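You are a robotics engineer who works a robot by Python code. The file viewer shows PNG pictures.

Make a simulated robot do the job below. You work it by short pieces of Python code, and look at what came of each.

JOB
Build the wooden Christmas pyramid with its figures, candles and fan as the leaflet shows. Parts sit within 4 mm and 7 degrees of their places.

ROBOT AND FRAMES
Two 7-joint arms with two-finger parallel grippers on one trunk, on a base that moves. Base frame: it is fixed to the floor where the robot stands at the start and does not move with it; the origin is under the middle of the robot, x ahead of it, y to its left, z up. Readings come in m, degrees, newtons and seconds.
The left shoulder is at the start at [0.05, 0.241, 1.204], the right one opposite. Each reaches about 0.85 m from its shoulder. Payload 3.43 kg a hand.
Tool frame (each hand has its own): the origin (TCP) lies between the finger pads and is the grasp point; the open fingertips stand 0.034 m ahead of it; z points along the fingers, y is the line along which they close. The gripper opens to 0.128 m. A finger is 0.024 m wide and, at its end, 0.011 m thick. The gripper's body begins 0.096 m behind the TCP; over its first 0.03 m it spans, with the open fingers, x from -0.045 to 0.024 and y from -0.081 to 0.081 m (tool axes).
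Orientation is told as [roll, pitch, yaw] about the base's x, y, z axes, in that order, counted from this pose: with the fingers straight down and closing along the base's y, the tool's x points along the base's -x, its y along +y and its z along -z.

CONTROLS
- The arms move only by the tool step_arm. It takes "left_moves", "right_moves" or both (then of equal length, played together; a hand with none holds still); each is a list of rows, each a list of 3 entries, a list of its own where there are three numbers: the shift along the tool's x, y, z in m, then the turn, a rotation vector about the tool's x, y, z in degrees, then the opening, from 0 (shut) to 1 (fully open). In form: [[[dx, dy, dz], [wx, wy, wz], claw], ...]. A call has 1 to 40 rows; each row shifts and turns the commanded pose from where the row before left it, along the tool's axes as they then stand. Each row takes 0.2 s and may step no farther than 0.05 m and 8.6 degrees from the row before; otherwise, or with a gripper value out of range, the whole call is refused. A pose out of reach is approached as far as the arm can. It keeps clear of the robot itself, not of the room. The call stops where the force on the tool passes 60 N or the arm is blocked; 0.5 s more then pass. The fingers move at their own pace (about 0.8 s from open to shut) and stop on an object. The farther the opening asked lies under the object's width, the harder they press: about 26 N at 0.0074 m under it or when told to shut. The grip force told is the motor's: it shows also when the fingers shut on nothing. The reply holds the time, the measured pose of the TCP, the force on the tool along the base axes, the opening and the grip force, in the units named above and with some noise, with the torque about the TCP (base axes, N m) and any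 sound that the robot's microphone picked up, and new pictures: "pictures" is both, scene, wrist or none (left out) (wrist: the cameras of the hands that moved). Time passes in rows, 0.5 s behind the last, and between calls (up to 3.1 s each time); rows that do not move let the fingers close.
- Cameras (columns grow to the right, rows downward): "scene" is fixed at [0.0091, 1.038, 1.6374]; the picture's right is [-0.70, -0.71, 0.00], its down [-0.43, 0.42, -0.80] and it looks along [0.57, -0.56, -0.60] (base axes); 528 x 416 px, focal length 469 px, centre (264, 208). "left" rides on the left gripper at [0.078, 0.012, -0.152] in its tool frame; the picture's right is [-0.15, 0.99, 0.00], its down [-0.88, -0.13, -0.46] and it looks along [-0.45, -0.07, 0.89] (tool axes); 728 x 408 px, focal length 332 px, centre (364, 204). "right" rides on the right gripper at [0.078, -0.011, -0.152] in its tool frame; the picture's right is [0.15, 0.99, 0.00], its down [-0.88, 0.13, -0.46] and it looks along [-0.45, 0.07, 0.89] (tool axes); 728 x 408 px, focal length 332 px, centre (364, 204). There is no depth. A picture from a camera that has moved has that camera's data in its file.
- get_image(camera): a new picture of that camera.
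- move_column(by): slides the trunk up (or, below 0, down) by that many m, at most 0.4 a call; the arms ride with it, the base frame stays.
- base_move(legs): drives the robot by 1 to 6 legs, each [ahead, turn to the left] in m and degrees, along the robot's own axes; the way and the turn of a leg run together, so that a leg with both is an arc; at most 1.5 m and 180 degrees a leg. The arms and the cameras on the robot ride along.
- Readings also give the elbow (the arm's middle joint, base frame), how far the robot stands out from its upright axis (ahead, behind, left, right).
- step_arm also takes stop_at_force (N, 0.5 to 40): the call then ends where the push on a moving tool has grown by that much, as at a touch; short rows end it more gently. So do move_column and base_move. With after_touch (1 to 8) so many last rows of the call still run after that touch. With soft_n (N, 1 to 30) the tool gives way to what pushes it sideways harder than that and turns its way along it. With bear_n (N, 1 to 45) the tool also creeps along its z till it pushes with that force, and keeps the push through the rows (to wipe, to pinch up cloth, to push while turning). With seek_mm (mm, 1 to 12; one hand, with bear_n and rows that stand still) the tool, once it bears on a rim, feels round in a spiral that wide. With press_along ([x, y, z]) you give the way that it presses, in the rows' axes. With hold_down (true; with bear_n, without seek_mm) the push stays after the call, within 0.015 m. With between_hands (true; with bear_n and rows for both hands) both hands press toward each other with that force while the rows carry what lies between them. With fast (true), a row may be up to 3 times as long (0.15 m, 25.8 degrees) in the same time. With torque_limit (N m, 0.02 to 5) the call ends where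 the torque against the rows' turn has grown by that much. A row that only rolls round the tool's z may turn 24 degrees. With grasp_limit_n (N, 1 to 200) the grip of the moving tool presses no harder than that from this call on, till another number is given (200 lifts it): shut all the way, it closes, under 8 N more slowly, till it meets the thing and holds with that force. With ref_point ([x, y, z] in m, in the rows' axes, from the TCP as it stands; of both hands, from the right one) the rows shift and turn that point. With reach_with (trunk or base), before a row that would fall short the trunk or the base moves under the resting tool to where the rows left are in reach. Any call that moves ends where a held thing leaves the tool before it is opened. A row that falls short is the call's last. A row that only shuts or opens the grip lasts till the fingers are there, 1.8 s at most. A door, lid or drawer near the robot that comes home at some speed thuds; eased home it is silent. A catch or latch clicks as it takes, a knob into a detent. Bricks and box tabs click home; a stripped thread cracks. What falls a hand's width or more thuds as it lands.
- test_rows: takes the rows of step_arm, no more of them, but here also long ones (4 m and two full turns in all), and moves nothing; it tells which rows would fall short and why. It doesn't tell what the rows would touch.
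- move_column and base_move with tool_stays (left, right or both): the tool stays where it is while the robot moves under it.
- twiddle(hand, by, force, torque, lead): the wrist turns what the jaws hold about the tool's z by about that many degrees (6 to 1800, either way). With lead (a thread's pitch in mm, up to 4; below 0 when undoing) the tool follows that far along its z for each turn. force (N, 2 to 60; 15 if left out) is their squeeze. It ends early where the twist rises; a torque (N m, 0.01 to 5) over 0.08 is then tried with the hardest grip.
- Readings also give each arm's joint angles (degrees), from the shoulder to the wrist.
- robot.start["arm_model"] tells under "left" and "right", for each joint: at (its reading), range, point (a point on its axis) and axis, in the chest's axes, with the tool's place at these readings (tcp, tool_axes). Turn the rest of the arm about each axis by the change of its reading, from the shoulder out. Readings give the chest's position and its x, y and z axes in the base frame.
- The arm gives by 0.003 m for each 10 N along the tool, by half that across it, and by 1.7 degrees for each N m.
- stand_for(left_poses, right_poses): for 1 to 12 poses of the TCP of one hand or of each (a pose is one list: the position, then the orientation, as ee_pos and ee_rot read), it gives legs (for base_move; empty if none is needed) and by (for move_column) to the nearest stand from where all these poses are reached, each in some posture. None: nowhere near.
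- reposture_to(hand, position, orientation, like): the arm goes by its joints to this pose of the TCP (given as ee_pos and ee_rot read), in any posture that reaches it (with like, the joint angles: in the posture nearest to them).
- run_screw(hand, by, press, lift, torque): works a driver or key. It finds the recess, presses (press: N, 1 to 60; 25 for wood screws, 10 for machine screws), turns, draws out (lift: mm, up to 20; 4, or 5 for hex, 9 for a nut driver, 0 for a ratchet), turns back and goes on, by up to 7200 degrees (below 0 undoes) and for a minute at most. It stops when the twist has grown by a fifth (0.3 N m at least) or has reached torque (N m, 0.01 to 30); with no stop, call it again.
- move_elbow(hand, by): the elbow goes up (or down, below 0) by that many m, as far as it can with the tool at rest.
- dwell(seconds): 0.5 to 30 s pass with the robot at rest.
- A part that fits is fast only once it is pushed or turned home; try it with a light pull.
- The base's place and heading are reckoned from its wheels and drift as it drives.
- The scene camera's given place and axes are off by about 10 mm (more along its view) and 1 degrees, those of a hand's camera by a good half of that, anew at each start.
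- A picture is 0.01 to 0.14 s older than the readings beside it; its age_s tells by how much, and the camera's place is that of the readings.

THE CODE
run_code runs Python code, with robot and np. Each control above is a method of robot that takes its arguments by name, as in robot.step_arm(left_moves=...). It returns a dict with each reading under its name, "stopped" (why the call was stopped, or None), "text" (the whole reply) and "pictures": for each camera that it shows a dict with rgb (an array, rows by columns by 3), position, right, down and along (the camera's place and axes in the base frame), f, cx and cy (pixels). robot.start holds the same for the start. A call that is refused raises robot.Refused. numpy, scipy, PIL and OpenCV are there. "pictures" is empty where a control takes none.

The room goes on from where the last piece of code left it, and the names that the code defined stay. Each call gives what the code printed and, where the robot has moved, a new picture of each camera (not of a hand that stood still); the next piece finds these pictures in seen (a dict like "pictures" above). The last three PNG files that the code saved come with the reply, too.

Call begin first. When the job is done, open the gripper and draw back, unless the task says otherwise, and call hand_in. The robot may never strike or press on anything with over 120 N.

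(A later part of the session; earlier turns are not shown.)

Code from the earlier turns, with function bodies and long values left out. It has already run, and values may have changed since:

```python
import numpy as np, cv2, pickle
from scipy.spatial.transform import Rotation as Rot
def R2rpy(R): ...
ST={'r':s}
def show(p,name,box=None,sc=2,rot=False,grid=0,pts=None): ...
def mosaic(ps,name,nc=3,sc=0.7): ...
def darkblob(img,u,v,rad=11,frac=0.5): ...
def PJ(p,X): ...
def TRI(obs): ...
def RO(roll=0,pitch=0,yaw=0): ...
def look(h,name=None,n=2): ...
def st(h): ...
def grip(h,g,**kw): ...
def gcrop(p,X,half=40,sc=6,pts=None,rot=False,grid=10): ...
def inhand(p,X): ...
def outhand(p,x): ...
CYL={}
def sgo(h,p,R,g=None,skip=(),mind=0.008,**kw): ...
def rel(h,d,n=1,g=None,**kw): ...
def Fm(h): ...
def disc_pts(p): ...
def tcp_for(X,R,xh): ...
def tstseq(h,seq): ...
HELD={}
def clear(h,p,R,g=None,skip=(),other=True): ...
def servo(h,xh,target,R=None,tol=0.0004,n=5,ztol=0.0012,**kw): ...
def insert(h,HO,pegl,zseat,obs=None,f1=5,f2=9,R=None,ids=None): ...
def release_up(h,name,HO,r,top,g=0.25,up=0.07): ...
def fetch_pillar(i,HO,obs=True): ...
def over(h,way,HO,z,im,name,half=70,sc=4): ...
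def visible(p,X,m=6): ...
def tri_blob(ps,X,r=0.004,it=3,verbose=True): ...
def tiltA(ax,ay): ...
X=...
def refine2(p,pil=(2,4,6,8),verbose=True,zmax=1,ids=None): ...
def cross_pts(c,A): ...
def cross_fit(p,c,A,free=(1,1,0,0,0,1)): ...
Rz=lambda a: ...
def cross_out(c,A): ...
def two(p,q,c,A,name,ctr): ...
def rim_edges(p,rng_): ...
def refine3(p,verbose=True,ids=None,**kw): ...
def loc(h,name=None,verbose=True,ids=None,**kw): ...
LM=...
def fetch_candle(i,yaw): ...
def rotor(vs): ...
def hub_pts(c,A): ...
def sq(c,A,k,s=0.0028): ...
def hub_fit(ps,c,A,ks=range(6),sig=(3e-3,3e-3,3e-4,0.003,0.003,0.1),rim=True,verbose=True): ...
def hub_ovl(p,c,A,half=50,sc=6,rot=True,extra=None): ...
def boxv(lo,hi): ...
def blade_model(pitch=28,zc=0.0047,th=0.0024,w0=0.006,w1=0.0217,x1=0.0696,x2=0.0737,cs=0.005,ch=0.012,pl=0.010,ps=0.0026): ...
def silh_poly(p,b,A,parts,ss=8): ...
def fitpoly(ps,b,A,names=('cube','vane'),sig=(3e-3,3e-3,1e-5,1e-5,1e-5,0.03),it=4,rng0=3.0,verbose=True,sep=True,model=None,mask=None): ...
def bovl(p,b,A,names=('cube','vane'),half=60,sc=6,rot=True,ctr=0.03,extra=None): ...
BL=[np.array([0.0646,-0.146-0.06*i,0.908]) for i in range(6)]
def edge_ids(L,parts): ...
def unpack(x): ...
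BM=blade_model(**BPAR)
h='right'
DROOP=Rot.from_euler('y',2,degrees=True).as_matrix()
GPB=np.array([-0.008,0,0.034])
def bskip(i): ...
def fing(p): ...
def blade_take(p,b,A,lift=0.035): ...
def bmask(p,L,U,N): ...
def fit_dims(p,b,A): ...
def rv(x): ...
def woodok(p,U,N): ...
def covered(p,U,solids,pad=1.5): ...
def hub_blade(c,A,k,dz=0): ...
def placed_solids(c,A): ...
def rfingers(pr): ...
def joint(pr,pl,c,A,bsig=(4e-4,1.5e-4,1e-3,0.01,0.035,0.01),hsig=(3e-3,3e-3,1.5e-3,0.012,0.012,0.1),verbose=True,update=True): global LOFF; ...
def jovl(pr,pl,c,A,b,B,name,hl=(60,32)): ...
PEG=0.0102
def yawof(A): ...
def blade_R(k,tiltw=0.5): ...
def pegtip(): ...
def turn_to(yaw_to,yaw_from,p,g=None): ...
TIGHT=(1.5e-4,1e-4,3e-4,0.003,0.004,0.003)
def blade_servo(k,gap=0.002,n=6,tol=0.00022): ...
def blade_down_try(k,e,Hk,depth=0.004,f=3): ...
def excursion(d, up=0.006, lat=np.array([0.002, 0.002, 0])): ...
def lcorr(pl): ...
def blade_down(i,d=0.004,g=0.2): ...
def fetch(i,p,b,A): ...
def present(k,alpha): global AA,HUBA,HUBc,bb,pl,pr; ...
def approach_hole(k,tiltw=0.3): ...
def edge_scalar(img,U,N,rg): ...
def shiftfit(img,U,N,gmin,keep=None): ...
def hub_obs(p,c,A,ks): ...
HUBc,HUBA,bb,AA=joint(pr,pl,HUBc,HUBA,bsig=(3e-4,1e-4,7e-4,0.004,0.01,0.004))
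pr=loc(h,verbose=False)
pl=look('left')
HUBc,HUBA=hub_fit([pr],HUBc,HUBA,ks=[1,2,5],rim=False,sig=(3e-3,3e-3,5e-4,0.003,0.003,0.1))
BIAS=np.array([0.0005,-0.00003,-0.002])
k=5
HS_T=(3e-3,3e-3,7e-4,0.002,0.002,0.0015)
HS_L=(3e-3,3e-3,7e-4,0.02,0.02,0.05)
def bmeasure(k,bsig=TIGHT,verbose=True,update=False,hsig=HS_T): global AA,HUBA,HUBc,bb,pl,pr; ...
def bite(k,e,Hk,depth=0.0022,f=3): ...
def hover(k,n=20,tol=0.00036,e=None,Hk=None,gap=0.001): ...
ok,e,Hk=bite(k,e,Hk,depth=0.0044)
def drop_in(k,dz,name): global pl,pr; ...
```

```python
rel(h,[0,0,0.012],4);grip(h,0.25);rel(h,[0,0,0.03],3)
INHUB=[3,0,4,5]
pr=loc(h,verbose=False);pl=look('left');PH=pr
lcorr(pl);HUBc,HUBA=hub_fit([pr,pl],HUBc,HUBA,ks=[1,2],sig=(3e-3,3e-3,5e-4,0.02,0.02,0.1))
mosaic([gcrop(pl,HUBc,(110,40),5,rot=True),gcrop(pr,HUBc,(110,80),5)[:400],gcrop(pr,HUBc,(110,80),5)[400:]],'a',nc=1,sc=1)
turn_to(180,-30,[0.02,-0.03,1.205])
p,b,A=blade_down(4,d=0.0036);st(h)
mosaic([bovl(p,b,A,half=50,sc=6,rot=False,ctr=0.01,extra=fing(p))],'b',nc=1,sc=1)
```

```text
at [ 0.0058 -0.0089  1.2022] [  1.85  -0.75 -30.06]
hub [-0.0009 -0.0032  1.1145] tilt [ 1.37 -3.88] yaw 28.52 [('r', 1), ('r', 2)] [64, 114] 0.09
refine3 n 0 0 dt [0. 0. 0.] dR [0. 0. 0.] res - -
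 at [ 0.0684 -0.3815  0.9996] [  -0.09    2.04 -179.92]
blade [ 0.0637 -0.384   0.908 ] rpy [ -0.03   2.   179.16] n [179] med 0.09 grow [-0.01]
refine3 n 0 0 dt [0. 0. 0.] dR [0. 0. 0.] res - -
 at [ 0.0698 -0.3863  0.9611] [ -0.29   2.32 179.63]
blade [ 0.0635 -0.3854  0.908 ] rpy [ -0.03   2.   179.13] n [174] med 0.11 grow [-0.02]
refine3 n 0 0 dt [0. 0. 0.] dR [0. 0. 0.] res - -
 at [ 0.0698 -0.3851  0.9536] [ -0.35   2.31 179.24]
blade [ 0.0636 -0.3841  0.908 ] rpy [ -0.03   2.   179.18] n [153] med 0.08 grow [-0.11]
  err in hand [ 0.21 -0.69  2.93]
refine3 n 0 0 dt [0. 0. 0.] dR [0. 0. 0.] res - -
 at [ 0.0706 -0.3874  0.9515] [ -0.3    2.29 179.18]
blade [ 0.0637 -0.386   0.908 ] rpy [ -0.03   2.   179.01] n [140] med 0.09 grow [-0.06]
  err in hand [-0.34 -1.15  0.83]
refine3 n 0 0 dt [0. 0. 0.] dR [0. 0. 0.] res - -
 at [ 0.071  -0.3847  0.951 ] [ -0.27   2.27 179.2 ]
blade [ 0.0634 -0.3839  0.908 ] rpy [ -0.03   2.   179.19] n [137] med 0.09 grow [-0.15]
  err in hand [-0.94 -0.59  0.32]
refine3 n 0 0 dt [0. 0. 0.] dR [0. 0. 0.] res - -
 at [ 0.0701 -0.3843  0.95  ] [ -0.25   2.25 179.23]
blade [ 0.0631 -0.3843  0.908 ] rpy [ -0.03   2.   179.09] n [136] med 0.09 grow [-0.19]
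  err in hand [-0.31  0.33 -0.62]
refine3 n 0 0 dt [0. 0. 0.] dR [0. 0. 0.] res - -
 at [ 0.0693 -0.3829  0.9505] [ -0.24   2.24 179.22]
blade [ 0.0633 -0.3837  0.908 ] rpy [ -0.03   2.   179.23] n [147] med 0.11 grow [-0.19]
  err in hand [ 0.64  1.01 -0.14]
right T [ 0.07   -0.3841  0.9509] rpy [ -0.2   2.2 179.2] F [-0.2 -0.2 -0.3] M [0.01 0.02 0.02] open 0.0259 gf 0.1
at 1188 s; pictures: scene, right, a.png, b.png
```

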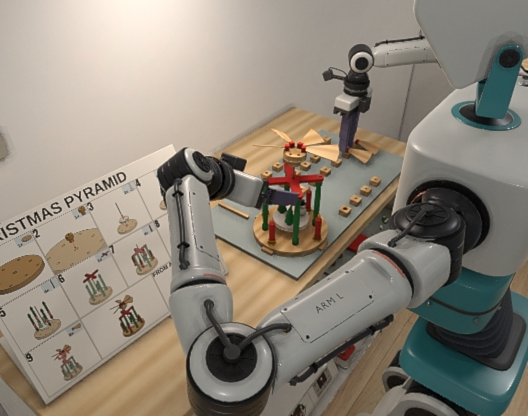

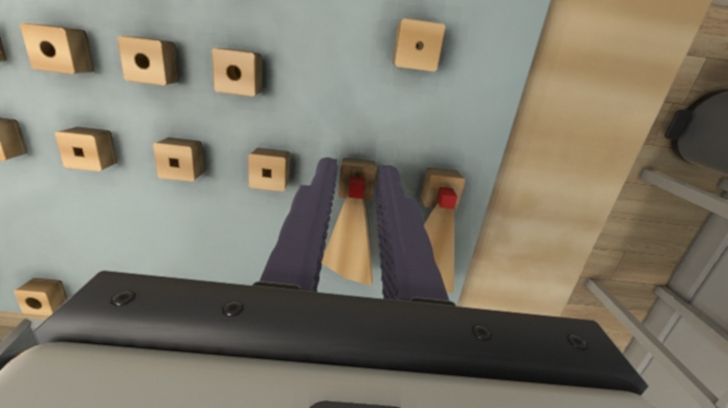

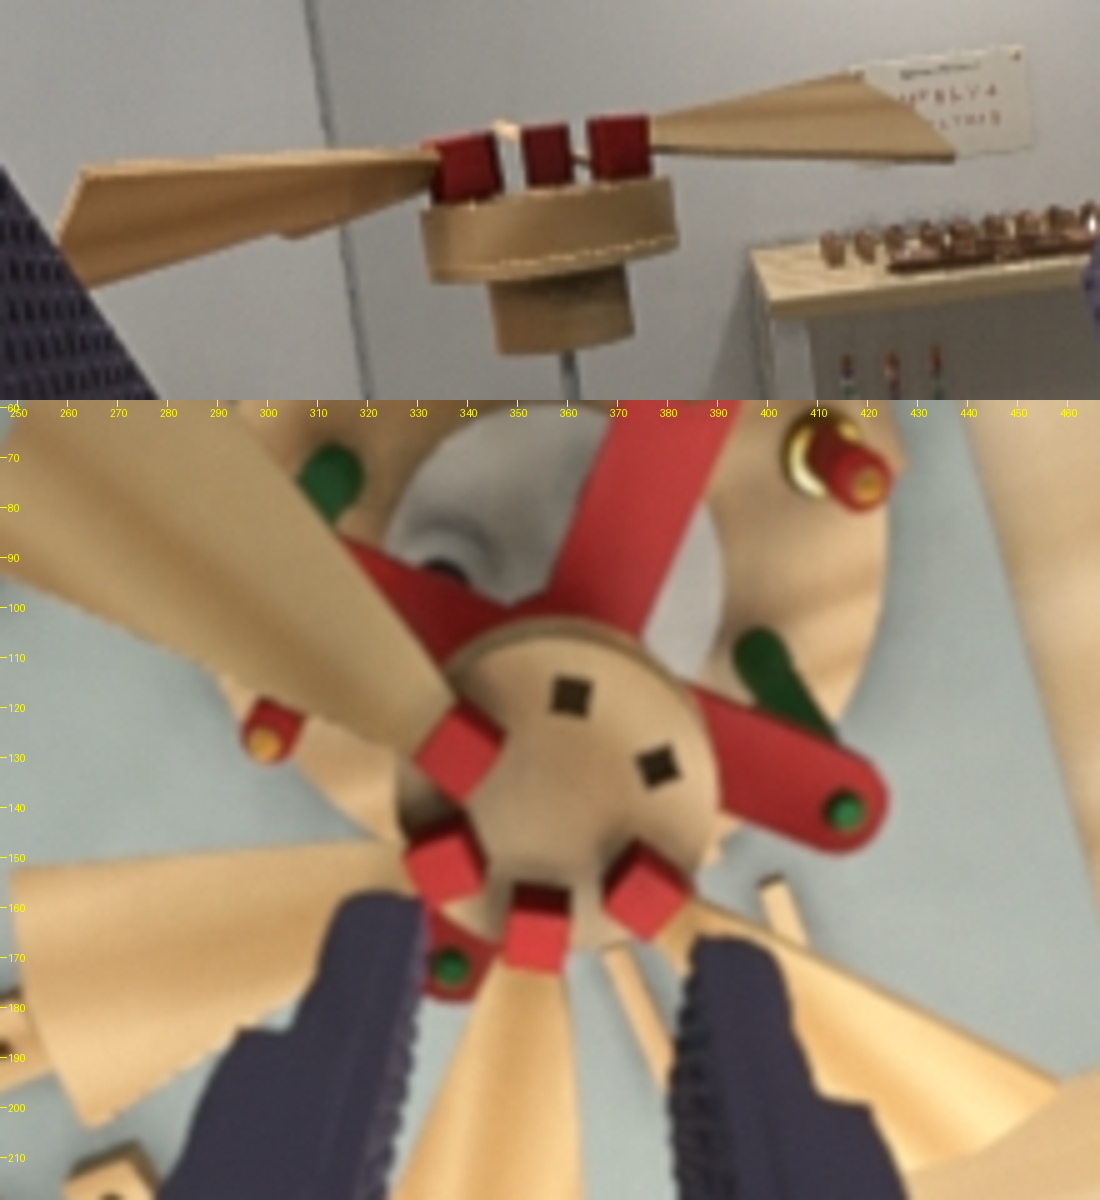

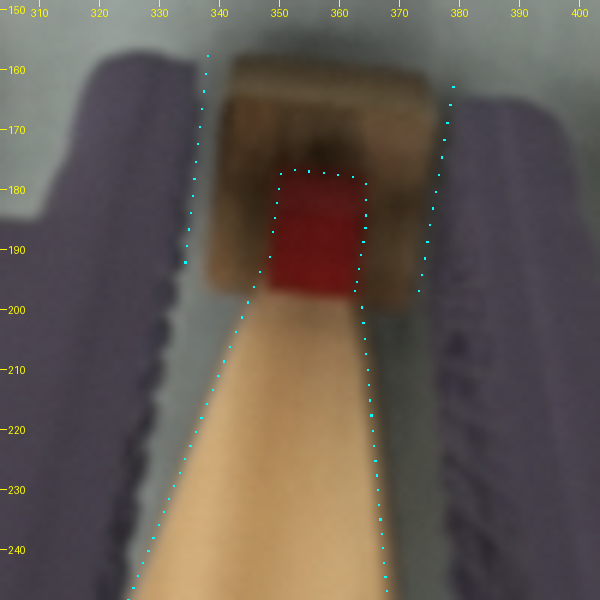

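```python
def fine_pick(p,b,A,d,n=6):
    for k_ in range(n):
        e=b+[0,0,0.012-d]-outhand(p,GPB);eh=e@p['RT'];print('  err in hand',(eh*1e3).round(2))
        if abs(eh[1])<0.00055 and -0.0007<eh[0]<0.0006 and abs(eh[2])<0.0007: return p,b,A,True
        rel(h,e*0.5);p=loc(h,verbose=False);b,A=fitpoly([p],b,A,verbose=False)
    return p,b,A,False
p,b,A,ok=fine_pick(p,b,A,0.0036);assert ok
p2=fetch(4,p,b,A)
k=2;present(k,148.5)
jovl(pr,pl,HUBc,HUBA,bb,AA,'c',hl=(70,45))
```

```text
err in hand [ 0.64  1.01 -0.14]
 at [ 0.069  -0.3851  0.9503] [ -0.36   2.29 179.13]
  err in hand [ 0.66 -0.98 -0.37]
 at [ 0.07   -0.3844  0.9501] [ -0.42   2.27 179.11]
  err in hand [ 0.33  0.17 -0.55]
right T [ 0.07   -0.3863  0.9497] rpy [ -0.4   2.3 179.1] F [ 0.3 -0.   0.3] M [-0.02 -0.01 -0.03] open 0.0087 gf 25.8
force [-0.3 -1.3 -0.8]
force [0.  0.2 0.7]
right T [ 0.0694 -0.3849  0.9872] rpy [ -0.5   2.4 179. ] F [-0.6 -0.5  0.2] M [-0.   -0.03 -0.02] open 0.0 gf 20.8
STOPPED: stopped in row 1 (right hand): the held thing left the tool; the commanded pose is now the measured one
 at [ 0.0688 -0.3842  0.9875] [ -0.4    2.27 179.11]
Traceback (most recent call last):
  File "code134", line 9, in <module>
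    p2=fetch(4,p,b,A)
  File "code118", line 5, in fetch
    o=ST['r']['right_opening'];assert 0.007<o<0.0105,o
                                      ^^^^^^^^^^^^^^
AssertionError: 0.0
at 1195 s; pictures: scene, right
```

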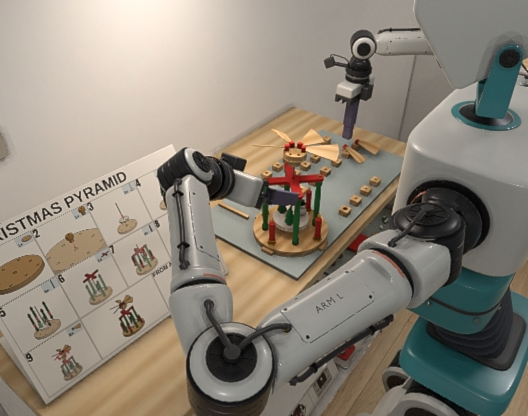

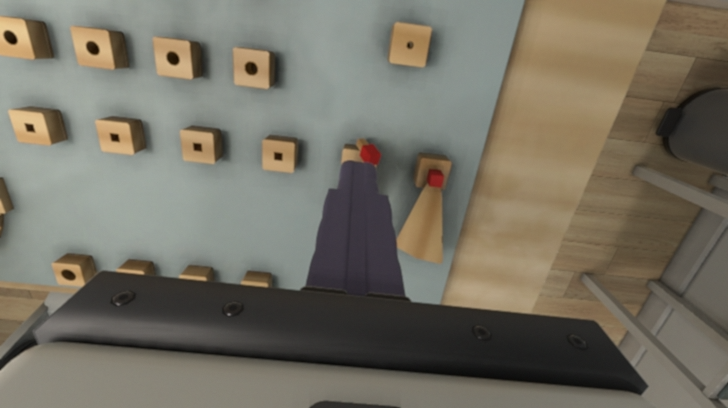

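```python
p0_=seen['right']
rel(h,[0,0,0.015],3);grip(h,0.8)
v1=loc(h,verbose=False)
show(v1,'a',box=(250,90,480,290),sc=5,grid=20)
```

```text
at [ 0.0686 -0.3846  1.0014] [ -0.38   2.32 179.15]
at 1198 s; pictures: scene, right, a.png
```

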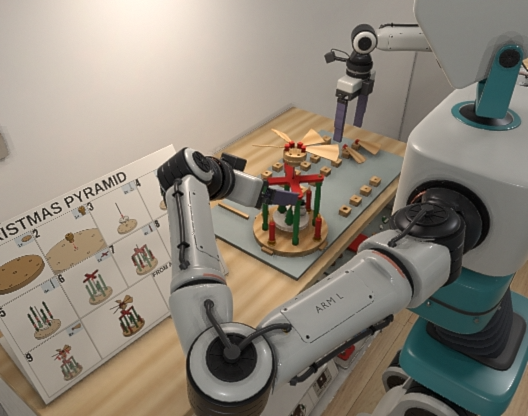

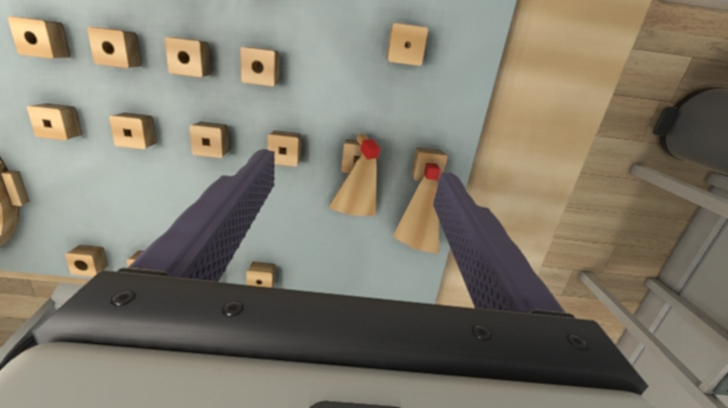

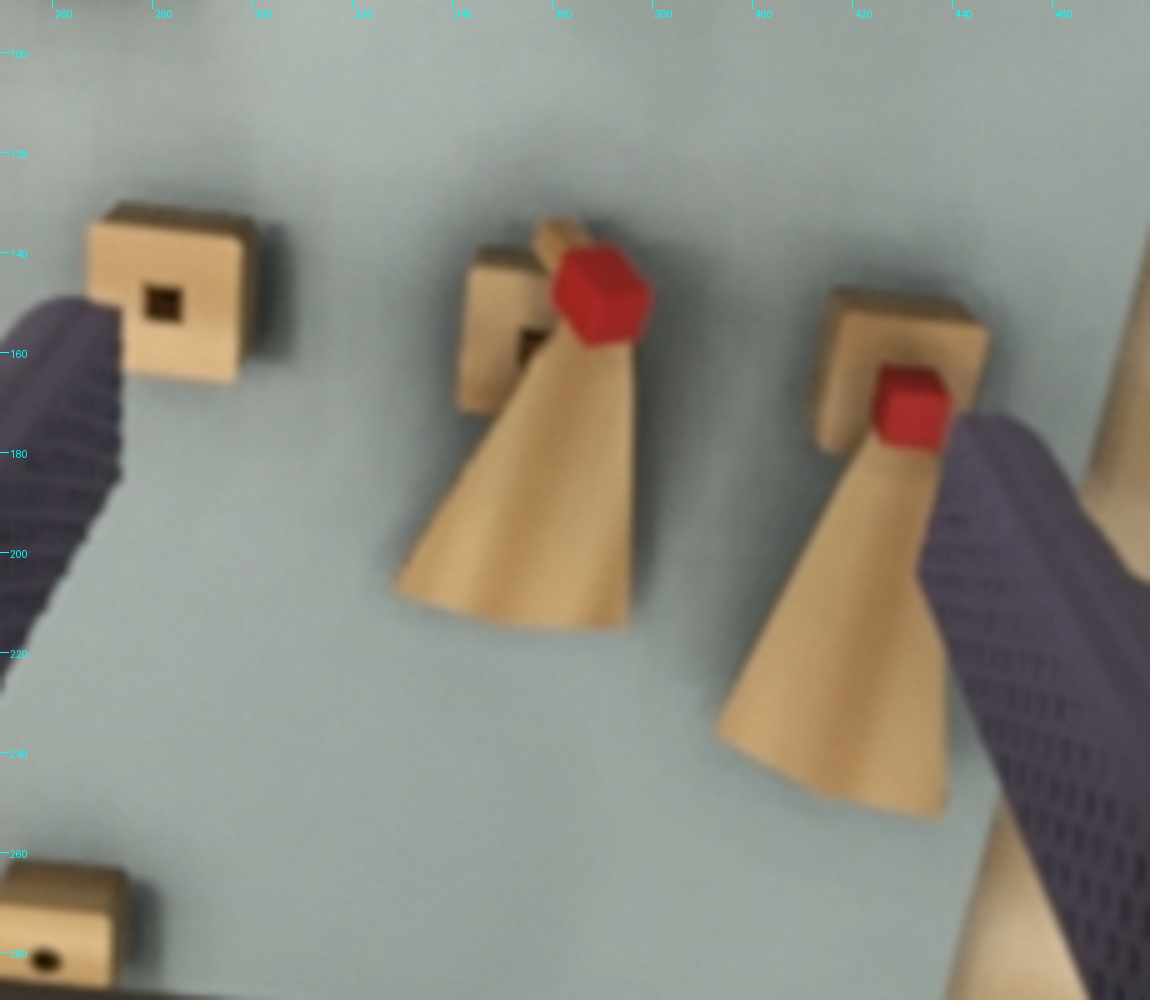

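```python
LM0=list(LM)
LM=LM0+[(np.array([0.0645,-0.1462-0.06*i,0.908]),0.0033) for i in range(4)]
print(LM0)
CYL['bl4']=(0.068,-0.395,0.02,0.89,0.93);CYL['bv4']=(0.04,-0.393,0.02,0.89,0.924)
v1=loc(h,verbose=True)
VS=[v1]
for pos,R in [([0.07,-0.39,0.99],RO(0,0,120)),([0.06,-0.39,0.99],RO(0,0,230))]:
    if len(VS)==2: sgo(h,[0.07,-0.39,1.0],RO(0,0,180))
    sgo(h,pos,R);VS.append(loc(h,verbose=True))
X=np.array([0.05,-0.393,0.91])
mosaic([gcrop(v,X,75,4) for v in VS],'b',nc=3,sc=1)
```

```text
[(array([-0.0686, -0.1407,  0.908 ]), 0.0057), (array([-0.0689, -0.1964,  0.908 ]), 0.003), (array([-0.069 , -0.2519,  0.908 ]), 0.003), (array([-0.0688, -0.3075,  0.908 ]), 0.003)]
refine3 n 2 0 dt [ 0.07 -1.95 -0.52] dR [-0.02 -0.   -0.  ] res 0.34 -
 at [ 0.0687 -0.3866  1.0009] [ -0.36   2.33 179.14]
refine3 n 2 0 dt [ 0.01 -2.2  -0.47] dR [-0.02 -0.   -0.  ] res 0.13 -
 at [ 0.0702 -0.3894  0.9901] [ -0.01   0.12 120.19]
Traceback (most recent call last):
  File "code136", line 10, in <module>
    sgo(h,pos,R);VS.append(loc(h,verbose=True))
    ~~~^^^^^^^^^
  File "code27", line 49, in sgo
    if 'every row' not in t: raise Exception(t)
                             ^^^^^^^^^^^^^^^^^^
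Exception: right hand would fall short: row 4, 5, 6, 7 (row 4: joint 7 at its end (1 is at the shoulder); short by 0.001 m and 5.0 degrees; another posture of the arm reaches the last pose; with reach_with the robot looks for a place from which the rows are in reach)
at 1204 s; pictures: scene, right
```

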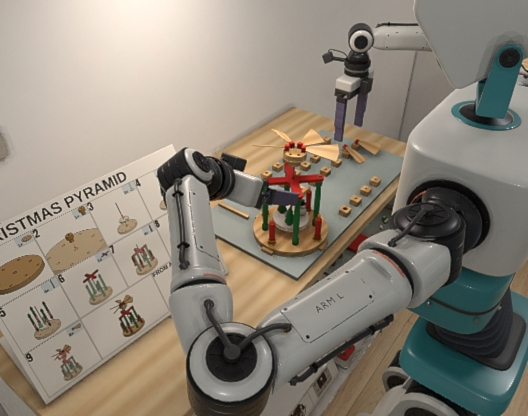

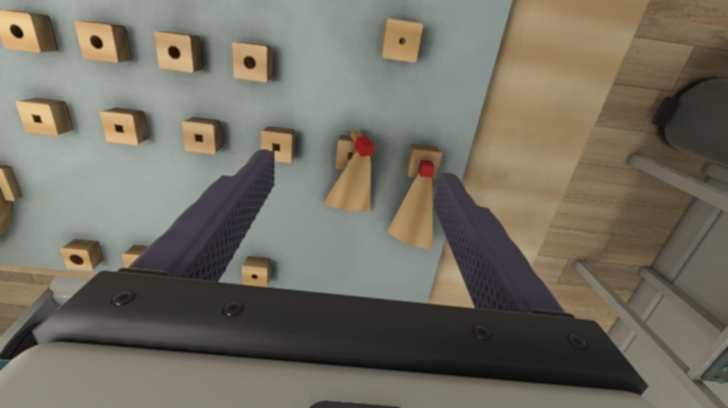

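```python
sgo(h,[0.055,-0.39,1.0],RO(0,0,110));sgo(h,[0.05,-0.39,0.995],RO(0,0,50));VS.append(loc(h,verbose=True))
sgo(h,[0.05,-0.37,0.99],RO(0,-20,90));VS.append(loc(h,verbose=True))
X=np.array([0.05,-0.393,0.91])
mosaic([gcrop(v,X,75,4) for v in VS],'b',nc=2,sc=1)
```

```text
refine3 n 5 0 dt [-0.87 -1.13 -0.9 ] dR [-0.01 -0.01  0.03] res 0.76 -
 at [ 0.0505 -0.3905  0.995 ] [-0.21 -0.11 50.04]
refine3 n 3 0 dt [-0.32 -1.14 -1.65] dR [-0.02 -0.    0.01] res 0.13 -
 at [ 0.0496 -0.37    0.9905] [  0.16 -20.14  89.75]
at 1212 s; pictures: scene, right, b.png
```

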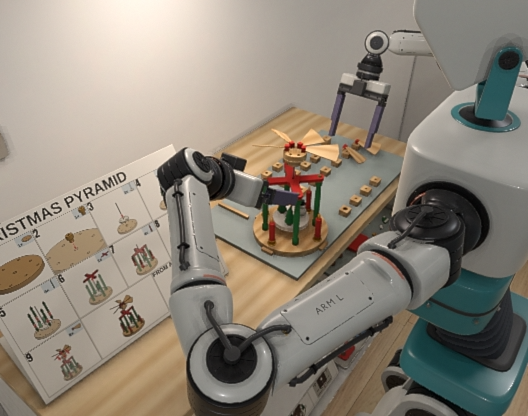

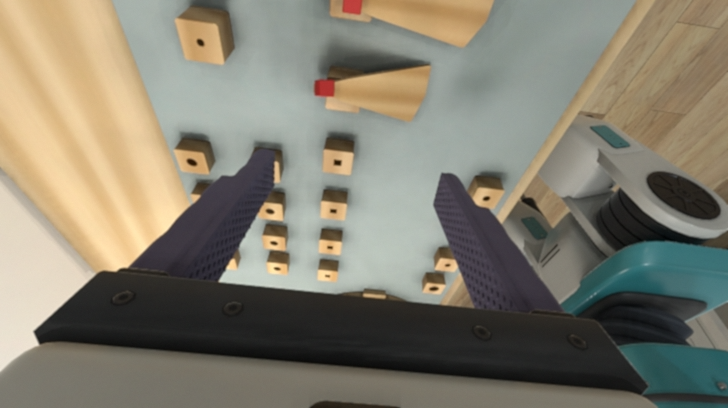

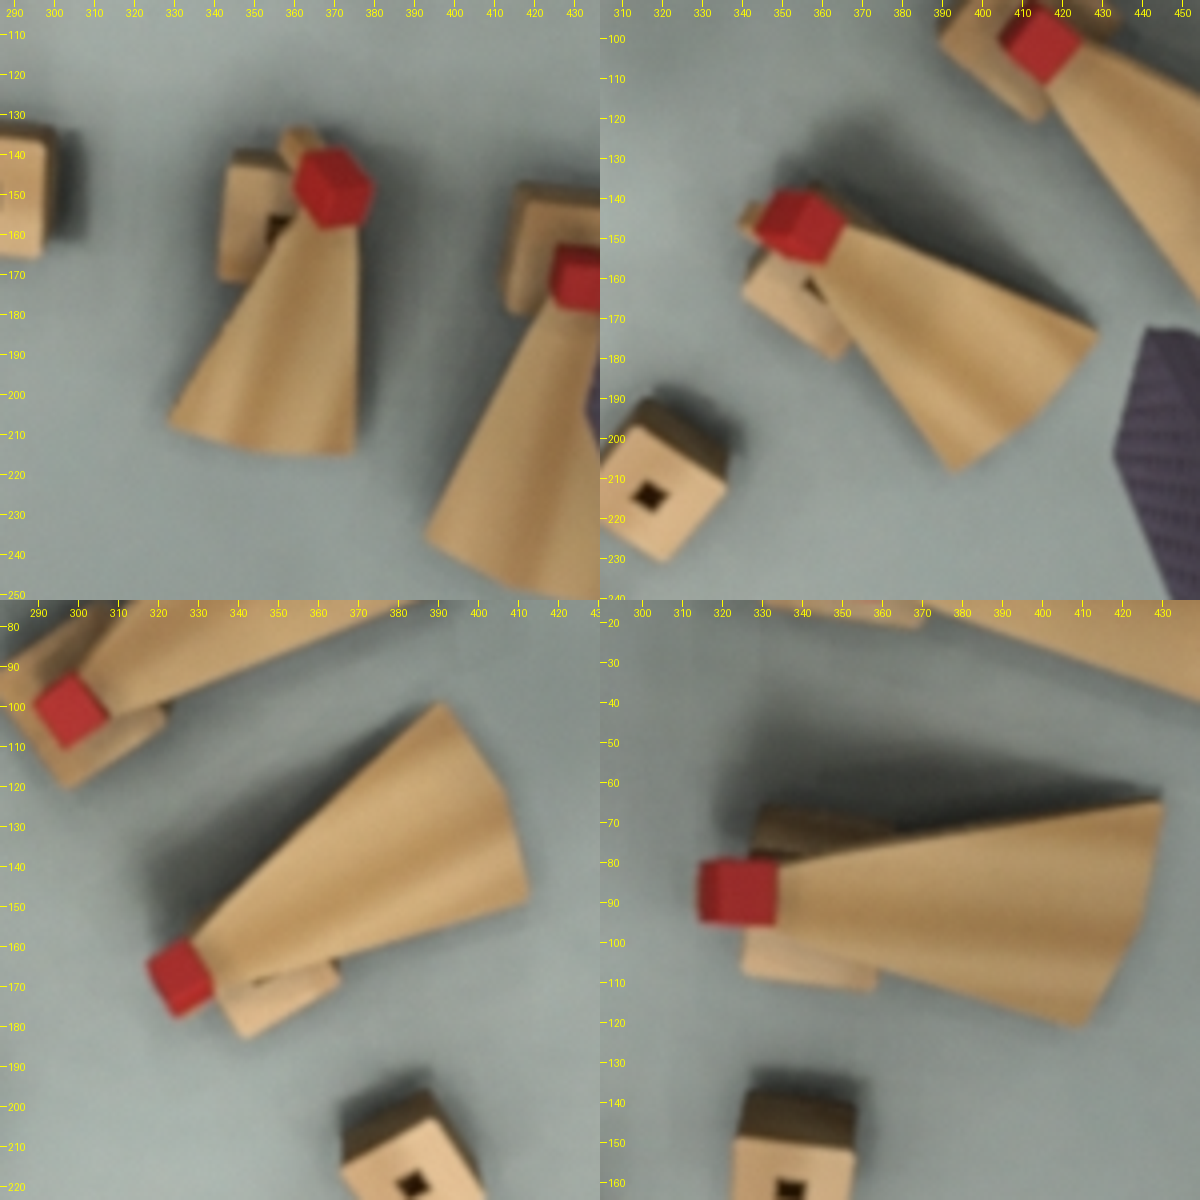

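```python
obs={'P':[(375,215),(429,174),(390,99),(430,65)],'M':[(328.5,207),(393,209),(413,149),(411,121)],'C':[(370,149),(354.5,147),(325.5,168),(323,87)]}
XX={n:TRI([(v,*u) for v,u in zip(VS,us)]) for n,us in obs.items()};print(XX)
Vv=BM['vane'][0];Lc=np.array([(Vv[3]+Vv[8])/2,(Vv[1]+Vv[6])/2,[0,0,0.006]]);Wc=np.array([XX[n][0] for n in 'PMC'])
Rr,_=Rot.align_vectors(Wc-Wc.mean(0),Lc-Lc.mean(0));A4=Rr.as_matrix();b4=Wc.mean(0)-A4@Lc.mean(0);print(b4,Rr.as_euler('xyz',degrees=True))
b4,A4=fitpoly(VS,b4,A4,names=('cube','vane','peg'),sig=(3e-3,3e-3,3e-3,0.1,0.1,0.1))
for n in BM: print(n,(b4+BM[n][0]@A4.T).min(0),(b4+BM[n][0]@A4.T).max(0))
mosaic([bovl(v,b4,A4,names=('cube','vane','peg'),half=65,sc=5,rot=False) for v in VS],'c',nc=2,sc=1)
```

```text
{'P': (array([ 0.0092, -0.4092,  0.8947]), array([0.2044, 0.369 , 0.0653, 0.2984])), 'M': (array([ 0.0128, -0.366 ,  0.8969]), array([0.669 , 0.2151, 0.6939, 0.8588])), 'C': (array([ 0.077 , -0.3954,  0.9179]), array([0.2456, 0.2396, 0.2157, 0.4758]))}
[ 0.0792 -0.3923  0.9131] [-30.9252  19.3114 173.0753]
blade [ 0.079  -0.3924  0.9137] rpy [-31.25  19.7  172.77] n [233, 207, 211, 218] med 0.11 grow [-0.05 -0.14 -0.18 -0.38]
cube [ 0.07   -0.4029  0.9098] [ 0.0837 -0.3877  0.9273]
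vane [ 0.0066 -0.4095  0.8937] [ 0.0726 -0.3656  0.919 ]
peg [ 0.0763 -0.3951  0.9033] [ 0.0852 -0.3849  0.916 ]
at 1212 s; pictures: c.png
```

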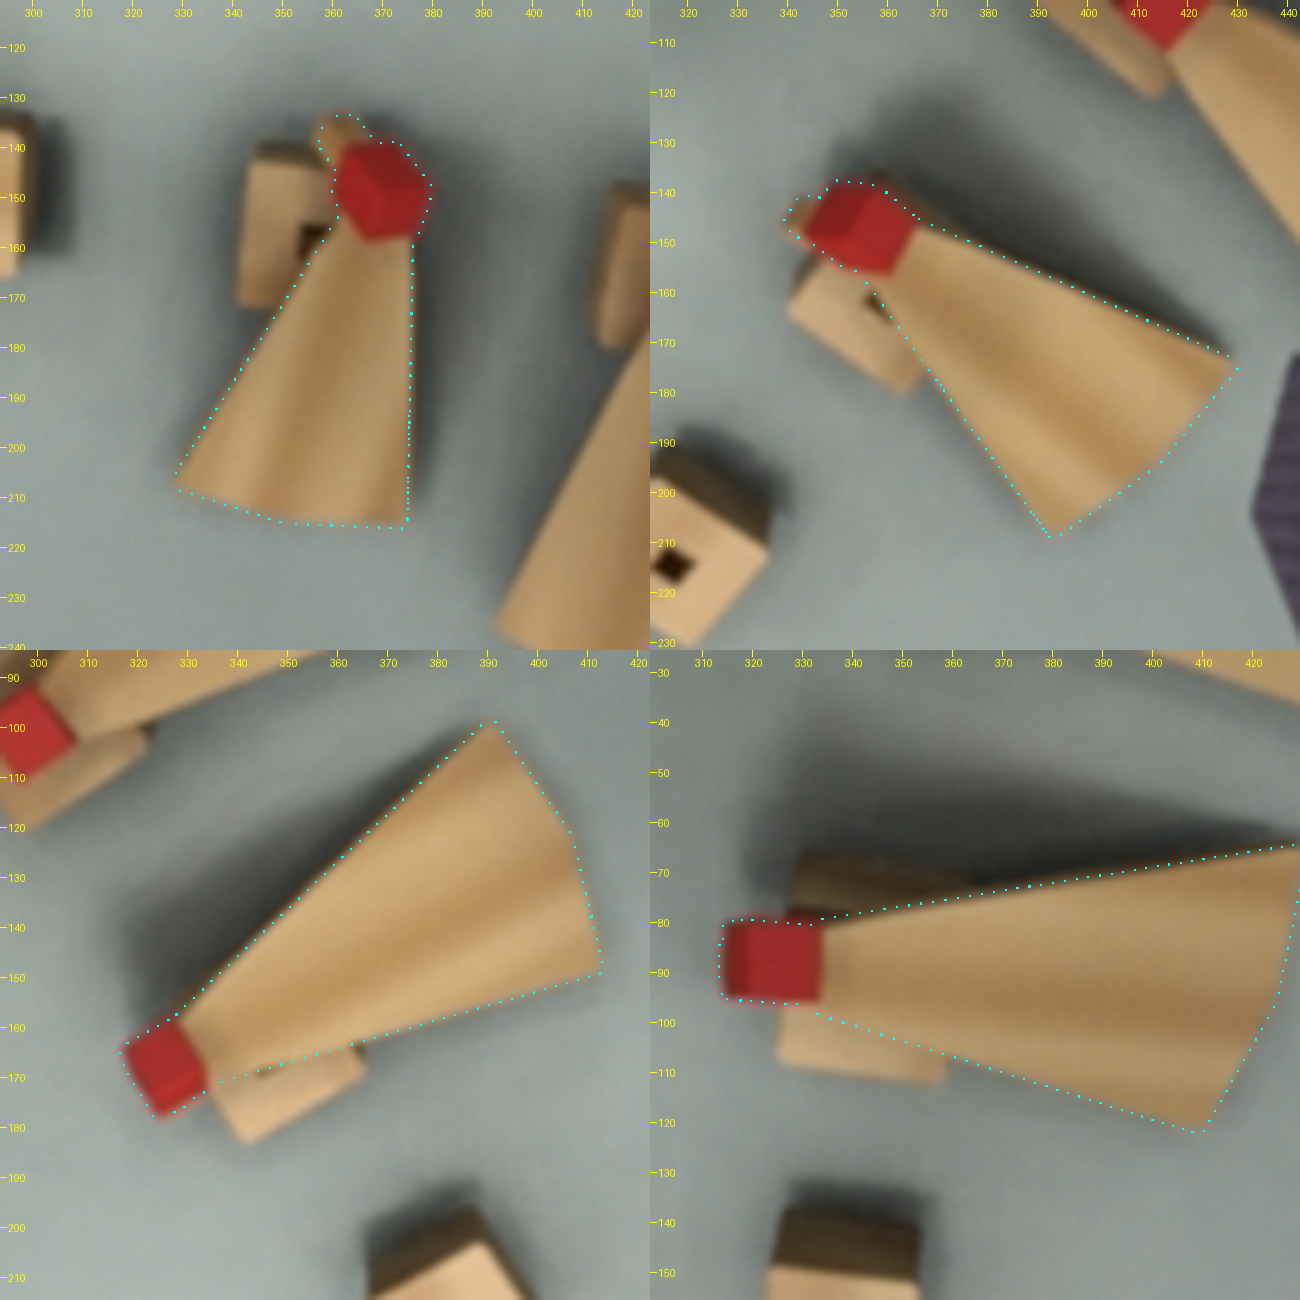

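```python
b5,A5=fitpoly(VS[:3],BL[5]+[-0.0004,0,0],Rz(180)@DROOP,sig=(3e-3,3e-3,3e-3,0.02,0.02,0.03))
b4b,A4b=fitpoly(VS[:3],b4,A4,names=('cube','vane','peg'),sig=(3e-3,3e-3,3e-3,0.1,0.1,0.1))
# block 4 hole / top corners by triangulation as a height check
for i in (2,3):
    o_=[]
    for v in VS:
        Xk=np.array([0.0645,-0.1462-0.06*i,0.908])
        if visible(v,Xk,4):
            bl=darkblob(v['rgb'],*PJ(v,Xk),rad=9)
            if bl is not None: o_.append((v,*bl[:2]))
    if len(o_)>1: print(i,TRI(o_))
GP4=np.array([-0.009,0,0.034]);D4=0.005
R4=A4@Rz(180).T@RO(0,0,180);print(R2rpy(R4))
tg=b4+A4@[0,0,0.012-D4];a4=tcp_for(tg,R4,GP4);print(a4)
print(tstseq(h,[([0.06,-0.39,1.02],RO(0,0,130)),(a4-R4[:,2]*0.06,RO(-10,8,172)),(a4-R4[:,2]*0.05,R4),(a4,R4)]))
print(clear(h,a4,R4,0.16,skip=bskip(4)))
```

```text
blade [ 0.0643 -0.4465  0.9097] rpy [  -0.76    2.91 -179.94] n [145, 228, 282] med 0.06 grow [-0.03  0.04 -0.04]
blade [ 0.0789 -0.3923  0.9136] rpy [-31.95  20.08 172.77] n [223, 201, 211] med 0.1 grow [ 0.02 -0.08 -0.17]
2 (array([ 0.0644, -0.266 ,  0.9079]), array([0.1161, 0.0101, 0.1328, 0.0377]))
3 (array([ 0.0646, -0.3263,  0.9081]), array([0.002 , 0.0787, 0.0665, 0.0147]))
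[-31.2478  19.6995 172.7716]
[ 0.073  -0.4131  0.9498]
every row is in reach
{'plate': np.float64(0.29456321094936533), 'bear': np.float64(0.37398449256701616), 'bl5': np.float64(0.0012747086938700303), 'shaft': np.float64(0.37935072461419084), 'disc': np.float64(0.3408304734582696), 'snow': np.float64(0.35279467580022134), 'tree2': np.float64(0.3650621681608886), 'tree1': np.float64(0.3980622582351942), 'P8': np.float64(0.326597236341705), 'P6': np.float64(0.3324337924420164), 'P2': np.float64(0.41167540426599536), 'P4': np.float64(0.41741243048779675), 'x00': np.float64(0.41643195984391623), 'x01': np.float64(0.404658632592315), 'x02': np.float64(0.3927882935841598), 'x03': np.float64(0.3811754912658014), 'x10': np.float64(0.4149522047145815), 'x11': np.float64(0.40351872033752817), 'x12': np.float64(0.3920185840475479), 'x13': np.float64(0.38079830147249866), 'x20': np.float64(0.32992091774768884), 'x21': np.float64(0.3396535793584883), 'x22': np.float64(0.350046426179952), 'x23': np.float64(0.36079934257072316), 'x30': np.float64(0.3317223531053023), 'x31': np.float64(0.3410000781870474), 'x32': np.float64(0.3509052907430929), 'x33': np.float64(0.36119677291326097), 'C1': np.float64(0.3659638468944933), 'C7': np.float64(0.3001126082232623), 'C3': np.float64(0.4460786400711871), 'C5': np.float64(0.3822965462839302), 'hubtop': np.float64(0.35888776306248704), 'bv5': np.float64(0.014581434919883327), 'bw5': np.float64(0.03207168139944345), 'blk0': np.float64(0.216083657106825), 'fan': np.float64(0.29136200947006946), 'blk1': np.float64(0.15651107515956264), 'blk2': np.float64(0.09745629953033562), 'blk3': np.float64(0.041143074411712124), 'table': np.float64(0.012985681032524954), 'leaflet': np.float64(0.5356998624857533), 'otherhand': np.float64(0.49926323284700214)}
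at 1212 s; pictures: scene
```

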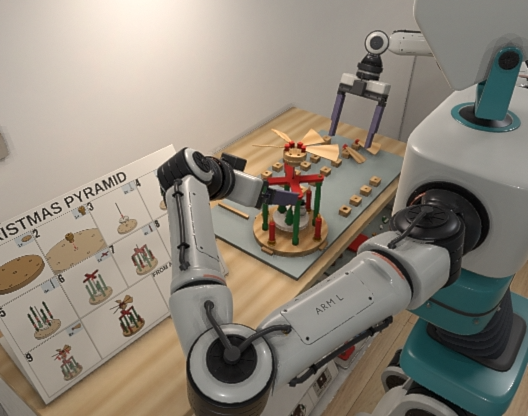

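```python
A4=Rot.from_euler('xyz',[-31.0,19.2,172.8],degrees=True).as_matrix();b4=np.array([0.079,-0.3923,0.9120])
R4=A4@Rz(180).T@RO(0,0,180);tg=b4+A4@[0,0,0.012-D4];a4=tcp_for(tg,R4,GP4)
sgo(h,[0.06,-0.39,1.02],RO(0,0,130),g=0.17)
sgo(h,a4-R4[:,2]*0.06,RO(-10,8,172))
sgo(h,a4-R4[:,2]*0.04,R4)
p=loc(h,verbose=True);b,A=fitpoly([p],b4,A4,names=('cube','vane','peg'),sig=(3e-3,3e-3,1e-5,0.02,0.02,0.03))
a4=tcp_for(b+A@[0,0,0.012-D4],R4,GP4)
sgo(h,a4-R4[:,2]*0.010,R4,skip=bskip(4)+('bl5',),mind=0.003,step_=0.008)
p=loc(h,verbose=True);b,A=fitpoly([p],b,A,names=('cube','vane','peg'),sig=(3e-3,3e-3,1e-5,0.02,0.02,0.03))
print('err in hand',((b+A@[0,0,0.012-D4]-outhand(p,GP4))@p['RT']*1e3).round(2), np.degrees(Rot.from_matrix(p['RT'].T@A@Rz(180).T@RO(0,0,180)).as_rotvec()).round(2))
mosaic([bovl(p,b,A,names=('cube','vane','peg'),half=60,sc=7,rot=False,ctr=0.015,extra=fing(p))],'a',nc=1,sc=1)
```

```text
refine3 n 3 71 dt [ 0.29 -0.58 -0.22] dR [0.02 0.03 0.01] res 0.29 0.08
 at [ 0.0593 -0.4319  0.9797] [-30.98  19.03 172.94]
blade [ 0.0786 -0.3918  0.9121] rpy [-31.91  19.59 172.46] n [142] med 0.11 grow [-0.12]
refine3 n 4 61 dt [-0.31 -1.74 -0.51] dR [0.02 0.06 0.02] res 0.23 0.06
 at [ 0.0686 -0.4167  0.9566] [-30.98  19.11 172.9 ]
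blade [ 0.0787 -0.3917  0.9122] rpy [-31.43  19.66 172.5 ] n [154] med 0.12 grow [-0.2]
err in hand [ 0.92  0.42 10.24] [0.32 0.66 0.03]
at 1221 s; pictures: scene, right, a.png
```

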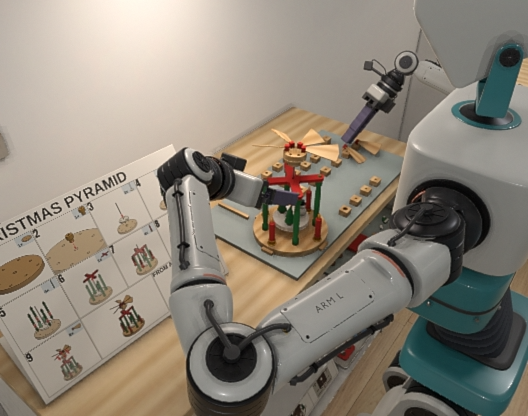

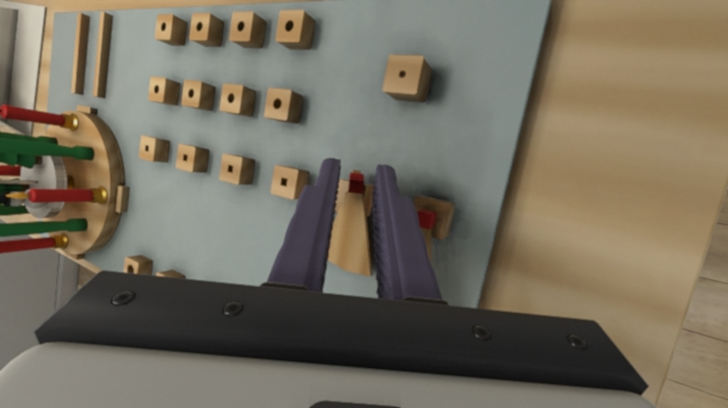

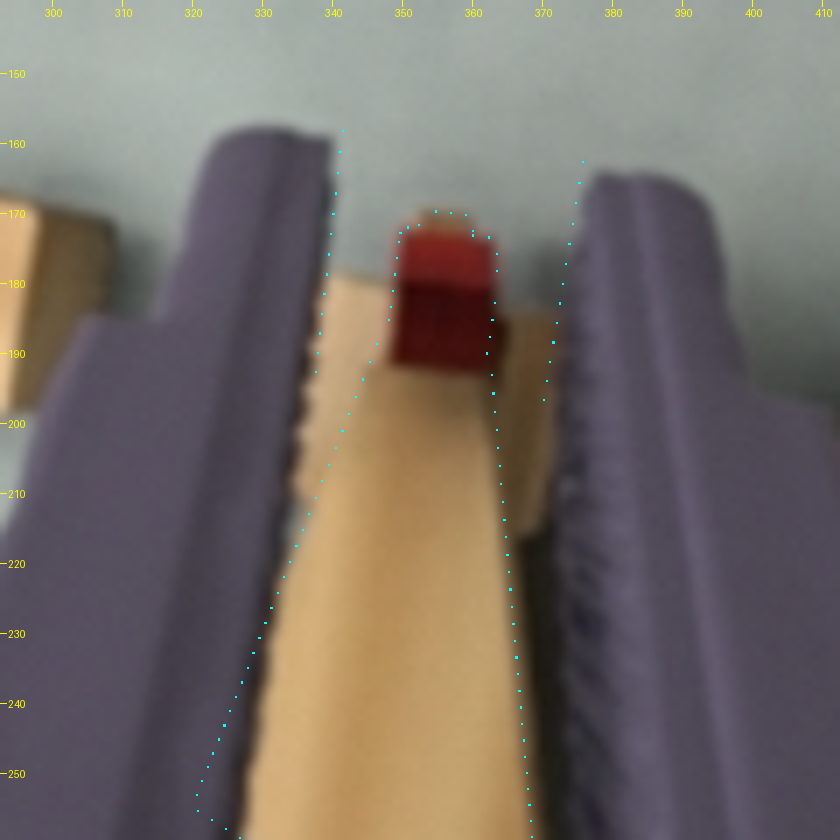

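```python
def fine4(p,b,A,d,gp,n=7):
    for k_ in range(n):
        e=b+A@[0,0,0.012-d]-outhand(p,gp);eh=e@p['RT'];print('  err in hand',(eh*1e3).round(2))
        if abs(eh[1])<0.0005 and -0.0006<eh[0]<0.0005 and abs(eh[2])<0.0006: return p,b,A,True
        big=np.linalg.norm(e)>0.003
        rel(h,e*(0.85 if big else 0.5),4 if big else 1);p=loc(h,verbose=False);b,A=fitpoly([p],b,A,names=('cube','vane'),sig=(3e-3,3e-3,1e-5,1e-5,1e-5,0.02),verbose=False)
    return p,b,A,False
p,b,A,ok=fine4(p,b,A,D4,GP4);print(ok,b);st(h)
mosaic([bovl(p,b,A,names=('cube','vane','peg'),half=50,sc=8,rot=False,ctr=0.01,extra=fing(p))],'b',nc=1,sc=1)
```

```text
err in hand [ 0.92  0.42 10.24]
 at [ 0.0734 -0.413   0.9498] [-31.01  19.1  172.9 ]
  err in hand [-0.91  0.06  1.36]
 at [ 0.0734 -0.4131  0.9489] [-30.96  19.06 172.93]
  err in hand [-0.62 -0.35  0.68]
 at [ 0.0735 -0.413   0.949 ] [-30.97  19.02 172.95]
  err in hand [-0.64 -0.33  0.71]
 at [ 0.0728 -0.412   0.9487] [-30.99  19.04 172.93]
  err in hand [0.19 0.4  0.22]
True [ 0.0787 -0.3917  0.9123]
right T [ 0.0731 -0.4112  0.9498] rpy [-31.   19.1 173. ] F [ 0.4 -0.2 -0.2] M [-0.02 -0.02 -0.01] open 0.0217 gf 0.1
at 1226 s; pictures: scene, right, b.png
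```

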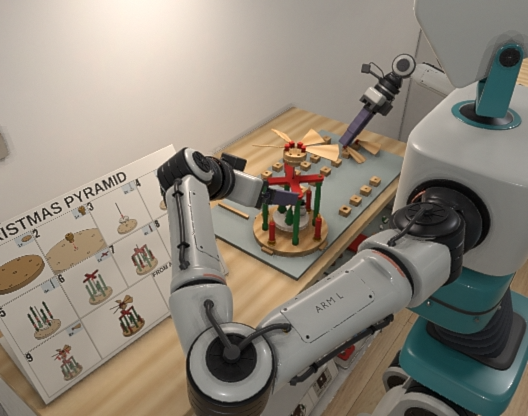

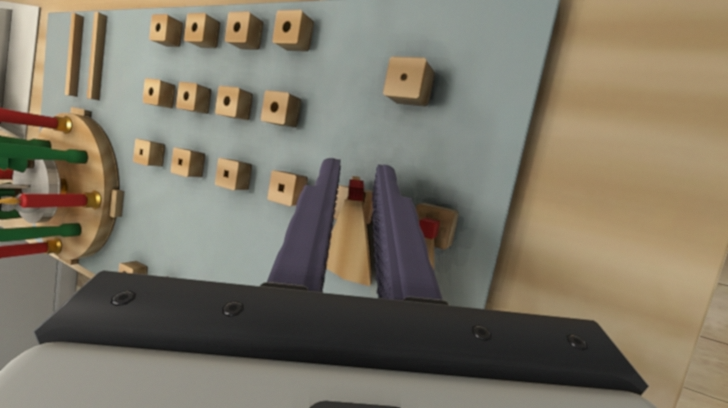

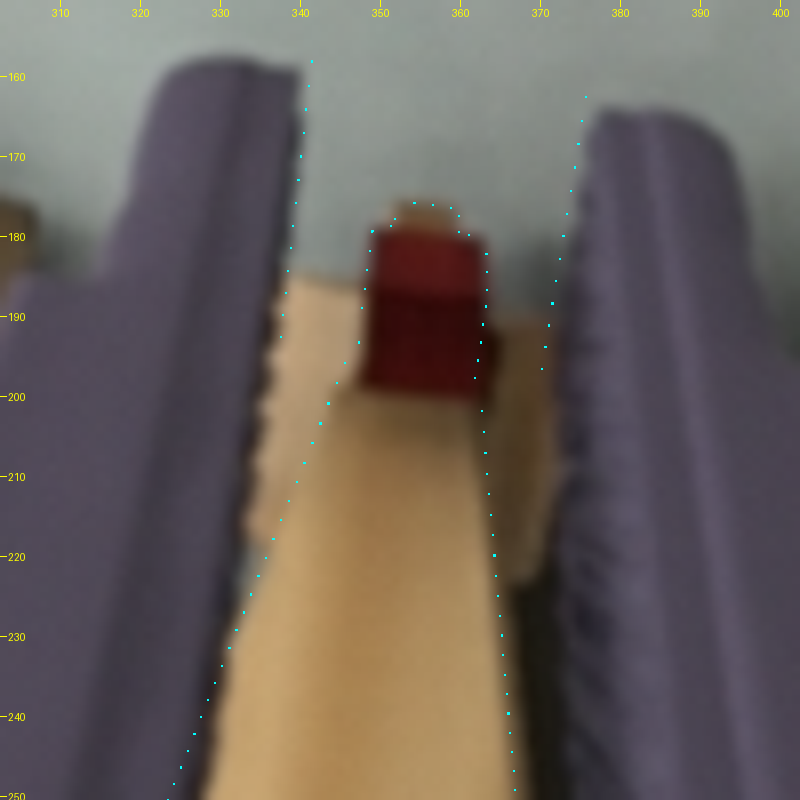

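```python
bh=inhand(p,b);Ah=p['RT'].T@A;print(bh)
grip(h,0.0);st(h);q1=look(h)
rel(h,np.array([0.002,0,0.006]),3);st(h);q2=look(h)
robot.dwell(seconds=4);q3=look(h);st(h)
HELD[h]=dict(b=bh*[1,0,1]+BIAS,A=Ah,prof=None)
mosaic([gcrop(q,(356,195),45,5) for q in (q1,q2,q3)],'c',nc=3,sc=1)
```

```text
[-0.0087  0.0004  0.0412]
right T [ 0.0731 -0.4113  0.9498] rpy [-31.   19.1 173. ] F [-0.1 -0.2 -0.2] M [-0.01 -0.01  0.01] open 0.009 gf 25.9
right T [ 0.0745 -0.4112  0.9556] rpy [-31.   19.1 173. ] F [-0.1 -0.3 -0.3] M [ 0.03 -0.01  0.03] open 0.0089 gf 26.1
right T [ 0.0745 -0.4112  0.9557] rpy [-31.   19.1 173. ] F [ 0.1  0.3 -0.9] M [ 0.03 -0.01  0.01] open 0.0089 gf 25.9
at 1233 s; pictures: scene, right, c.png
```

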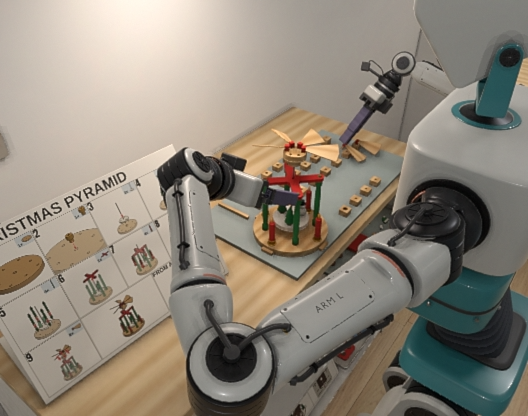

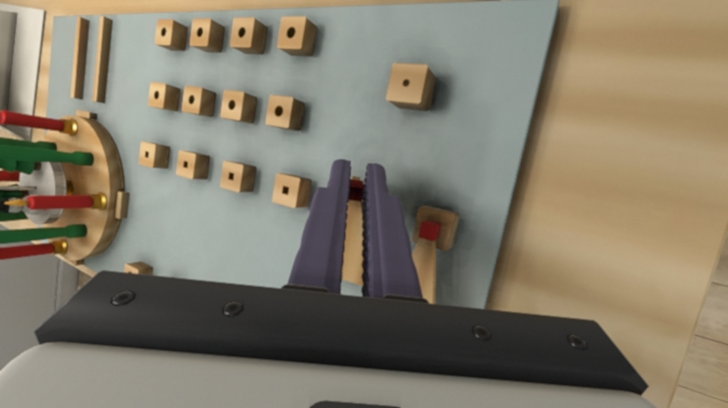

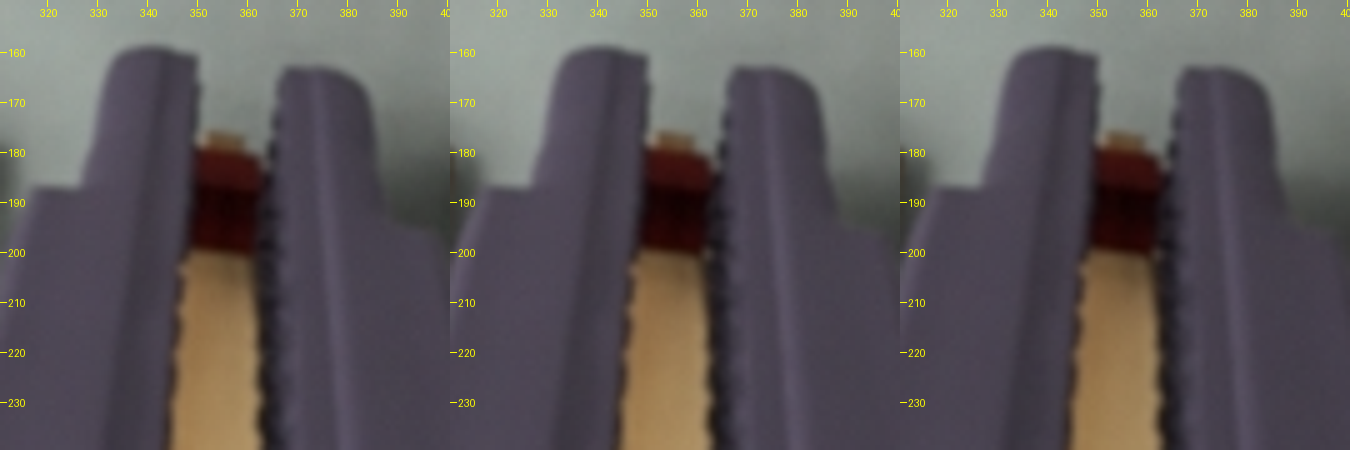

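```python
NOM=RO(0,0,180).T@Rz(180)
HELD[h]['A']=NOM@Rot.from_euler('y',0.5,degrees=True).as_matrix()
rel(h,[0,0,0.055],6)
for k_ in bskip(4): CYL.pop(k_,None)
CYL['blk4']=(0.0646,BL[4][1],0.016,0.89,0.908)
sgo(h,[0.07,-0.39,1.03],RO(0,0,180),astep=4)
q4=look(h);st(h);assert ST['r']['right_opening']>0.007
sgo(h,[0.06,-0.33,1.205],RO(0,0,180))
k=2;present(k,148.5)
jovl(pr,pl,HUBc,HUBA,bb,AA,'a',hl=(70,45))
```

```text
Traceback (most recent call last):
  File "code143", line 8, in <module>
    q4=look(h);st(h);assert ST['r']['right_opening']>0.007
  File "code20", line 59, in look
    r=run(h,[[[0,0,0],[0,0,0],GRIP[h]]]*n,pictures='wrist');p=r['pictures'][h]
  File "code20", line 46, in run
    q=r['pictures'][h];q['tcp'],q['R']=pose(h);q['hand']=h;q['open']=r[h+'_opening'];fixcam(q);q['cmd']=CMD[h]
                                                                                     ~~~~~~^^^
  File "code20", line 14, in fixcam
    t=0.5*p['tcp']+0.5*(p['position']-Ra@NOM[h])
                                         ~~~^^^
IndexError: only integers, slices (`:`), ellipsis (`...`), numpy.newaxis (`None`) and integer or boolean arrays are valid indices
at 1237 s; pictures: scene, right
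```

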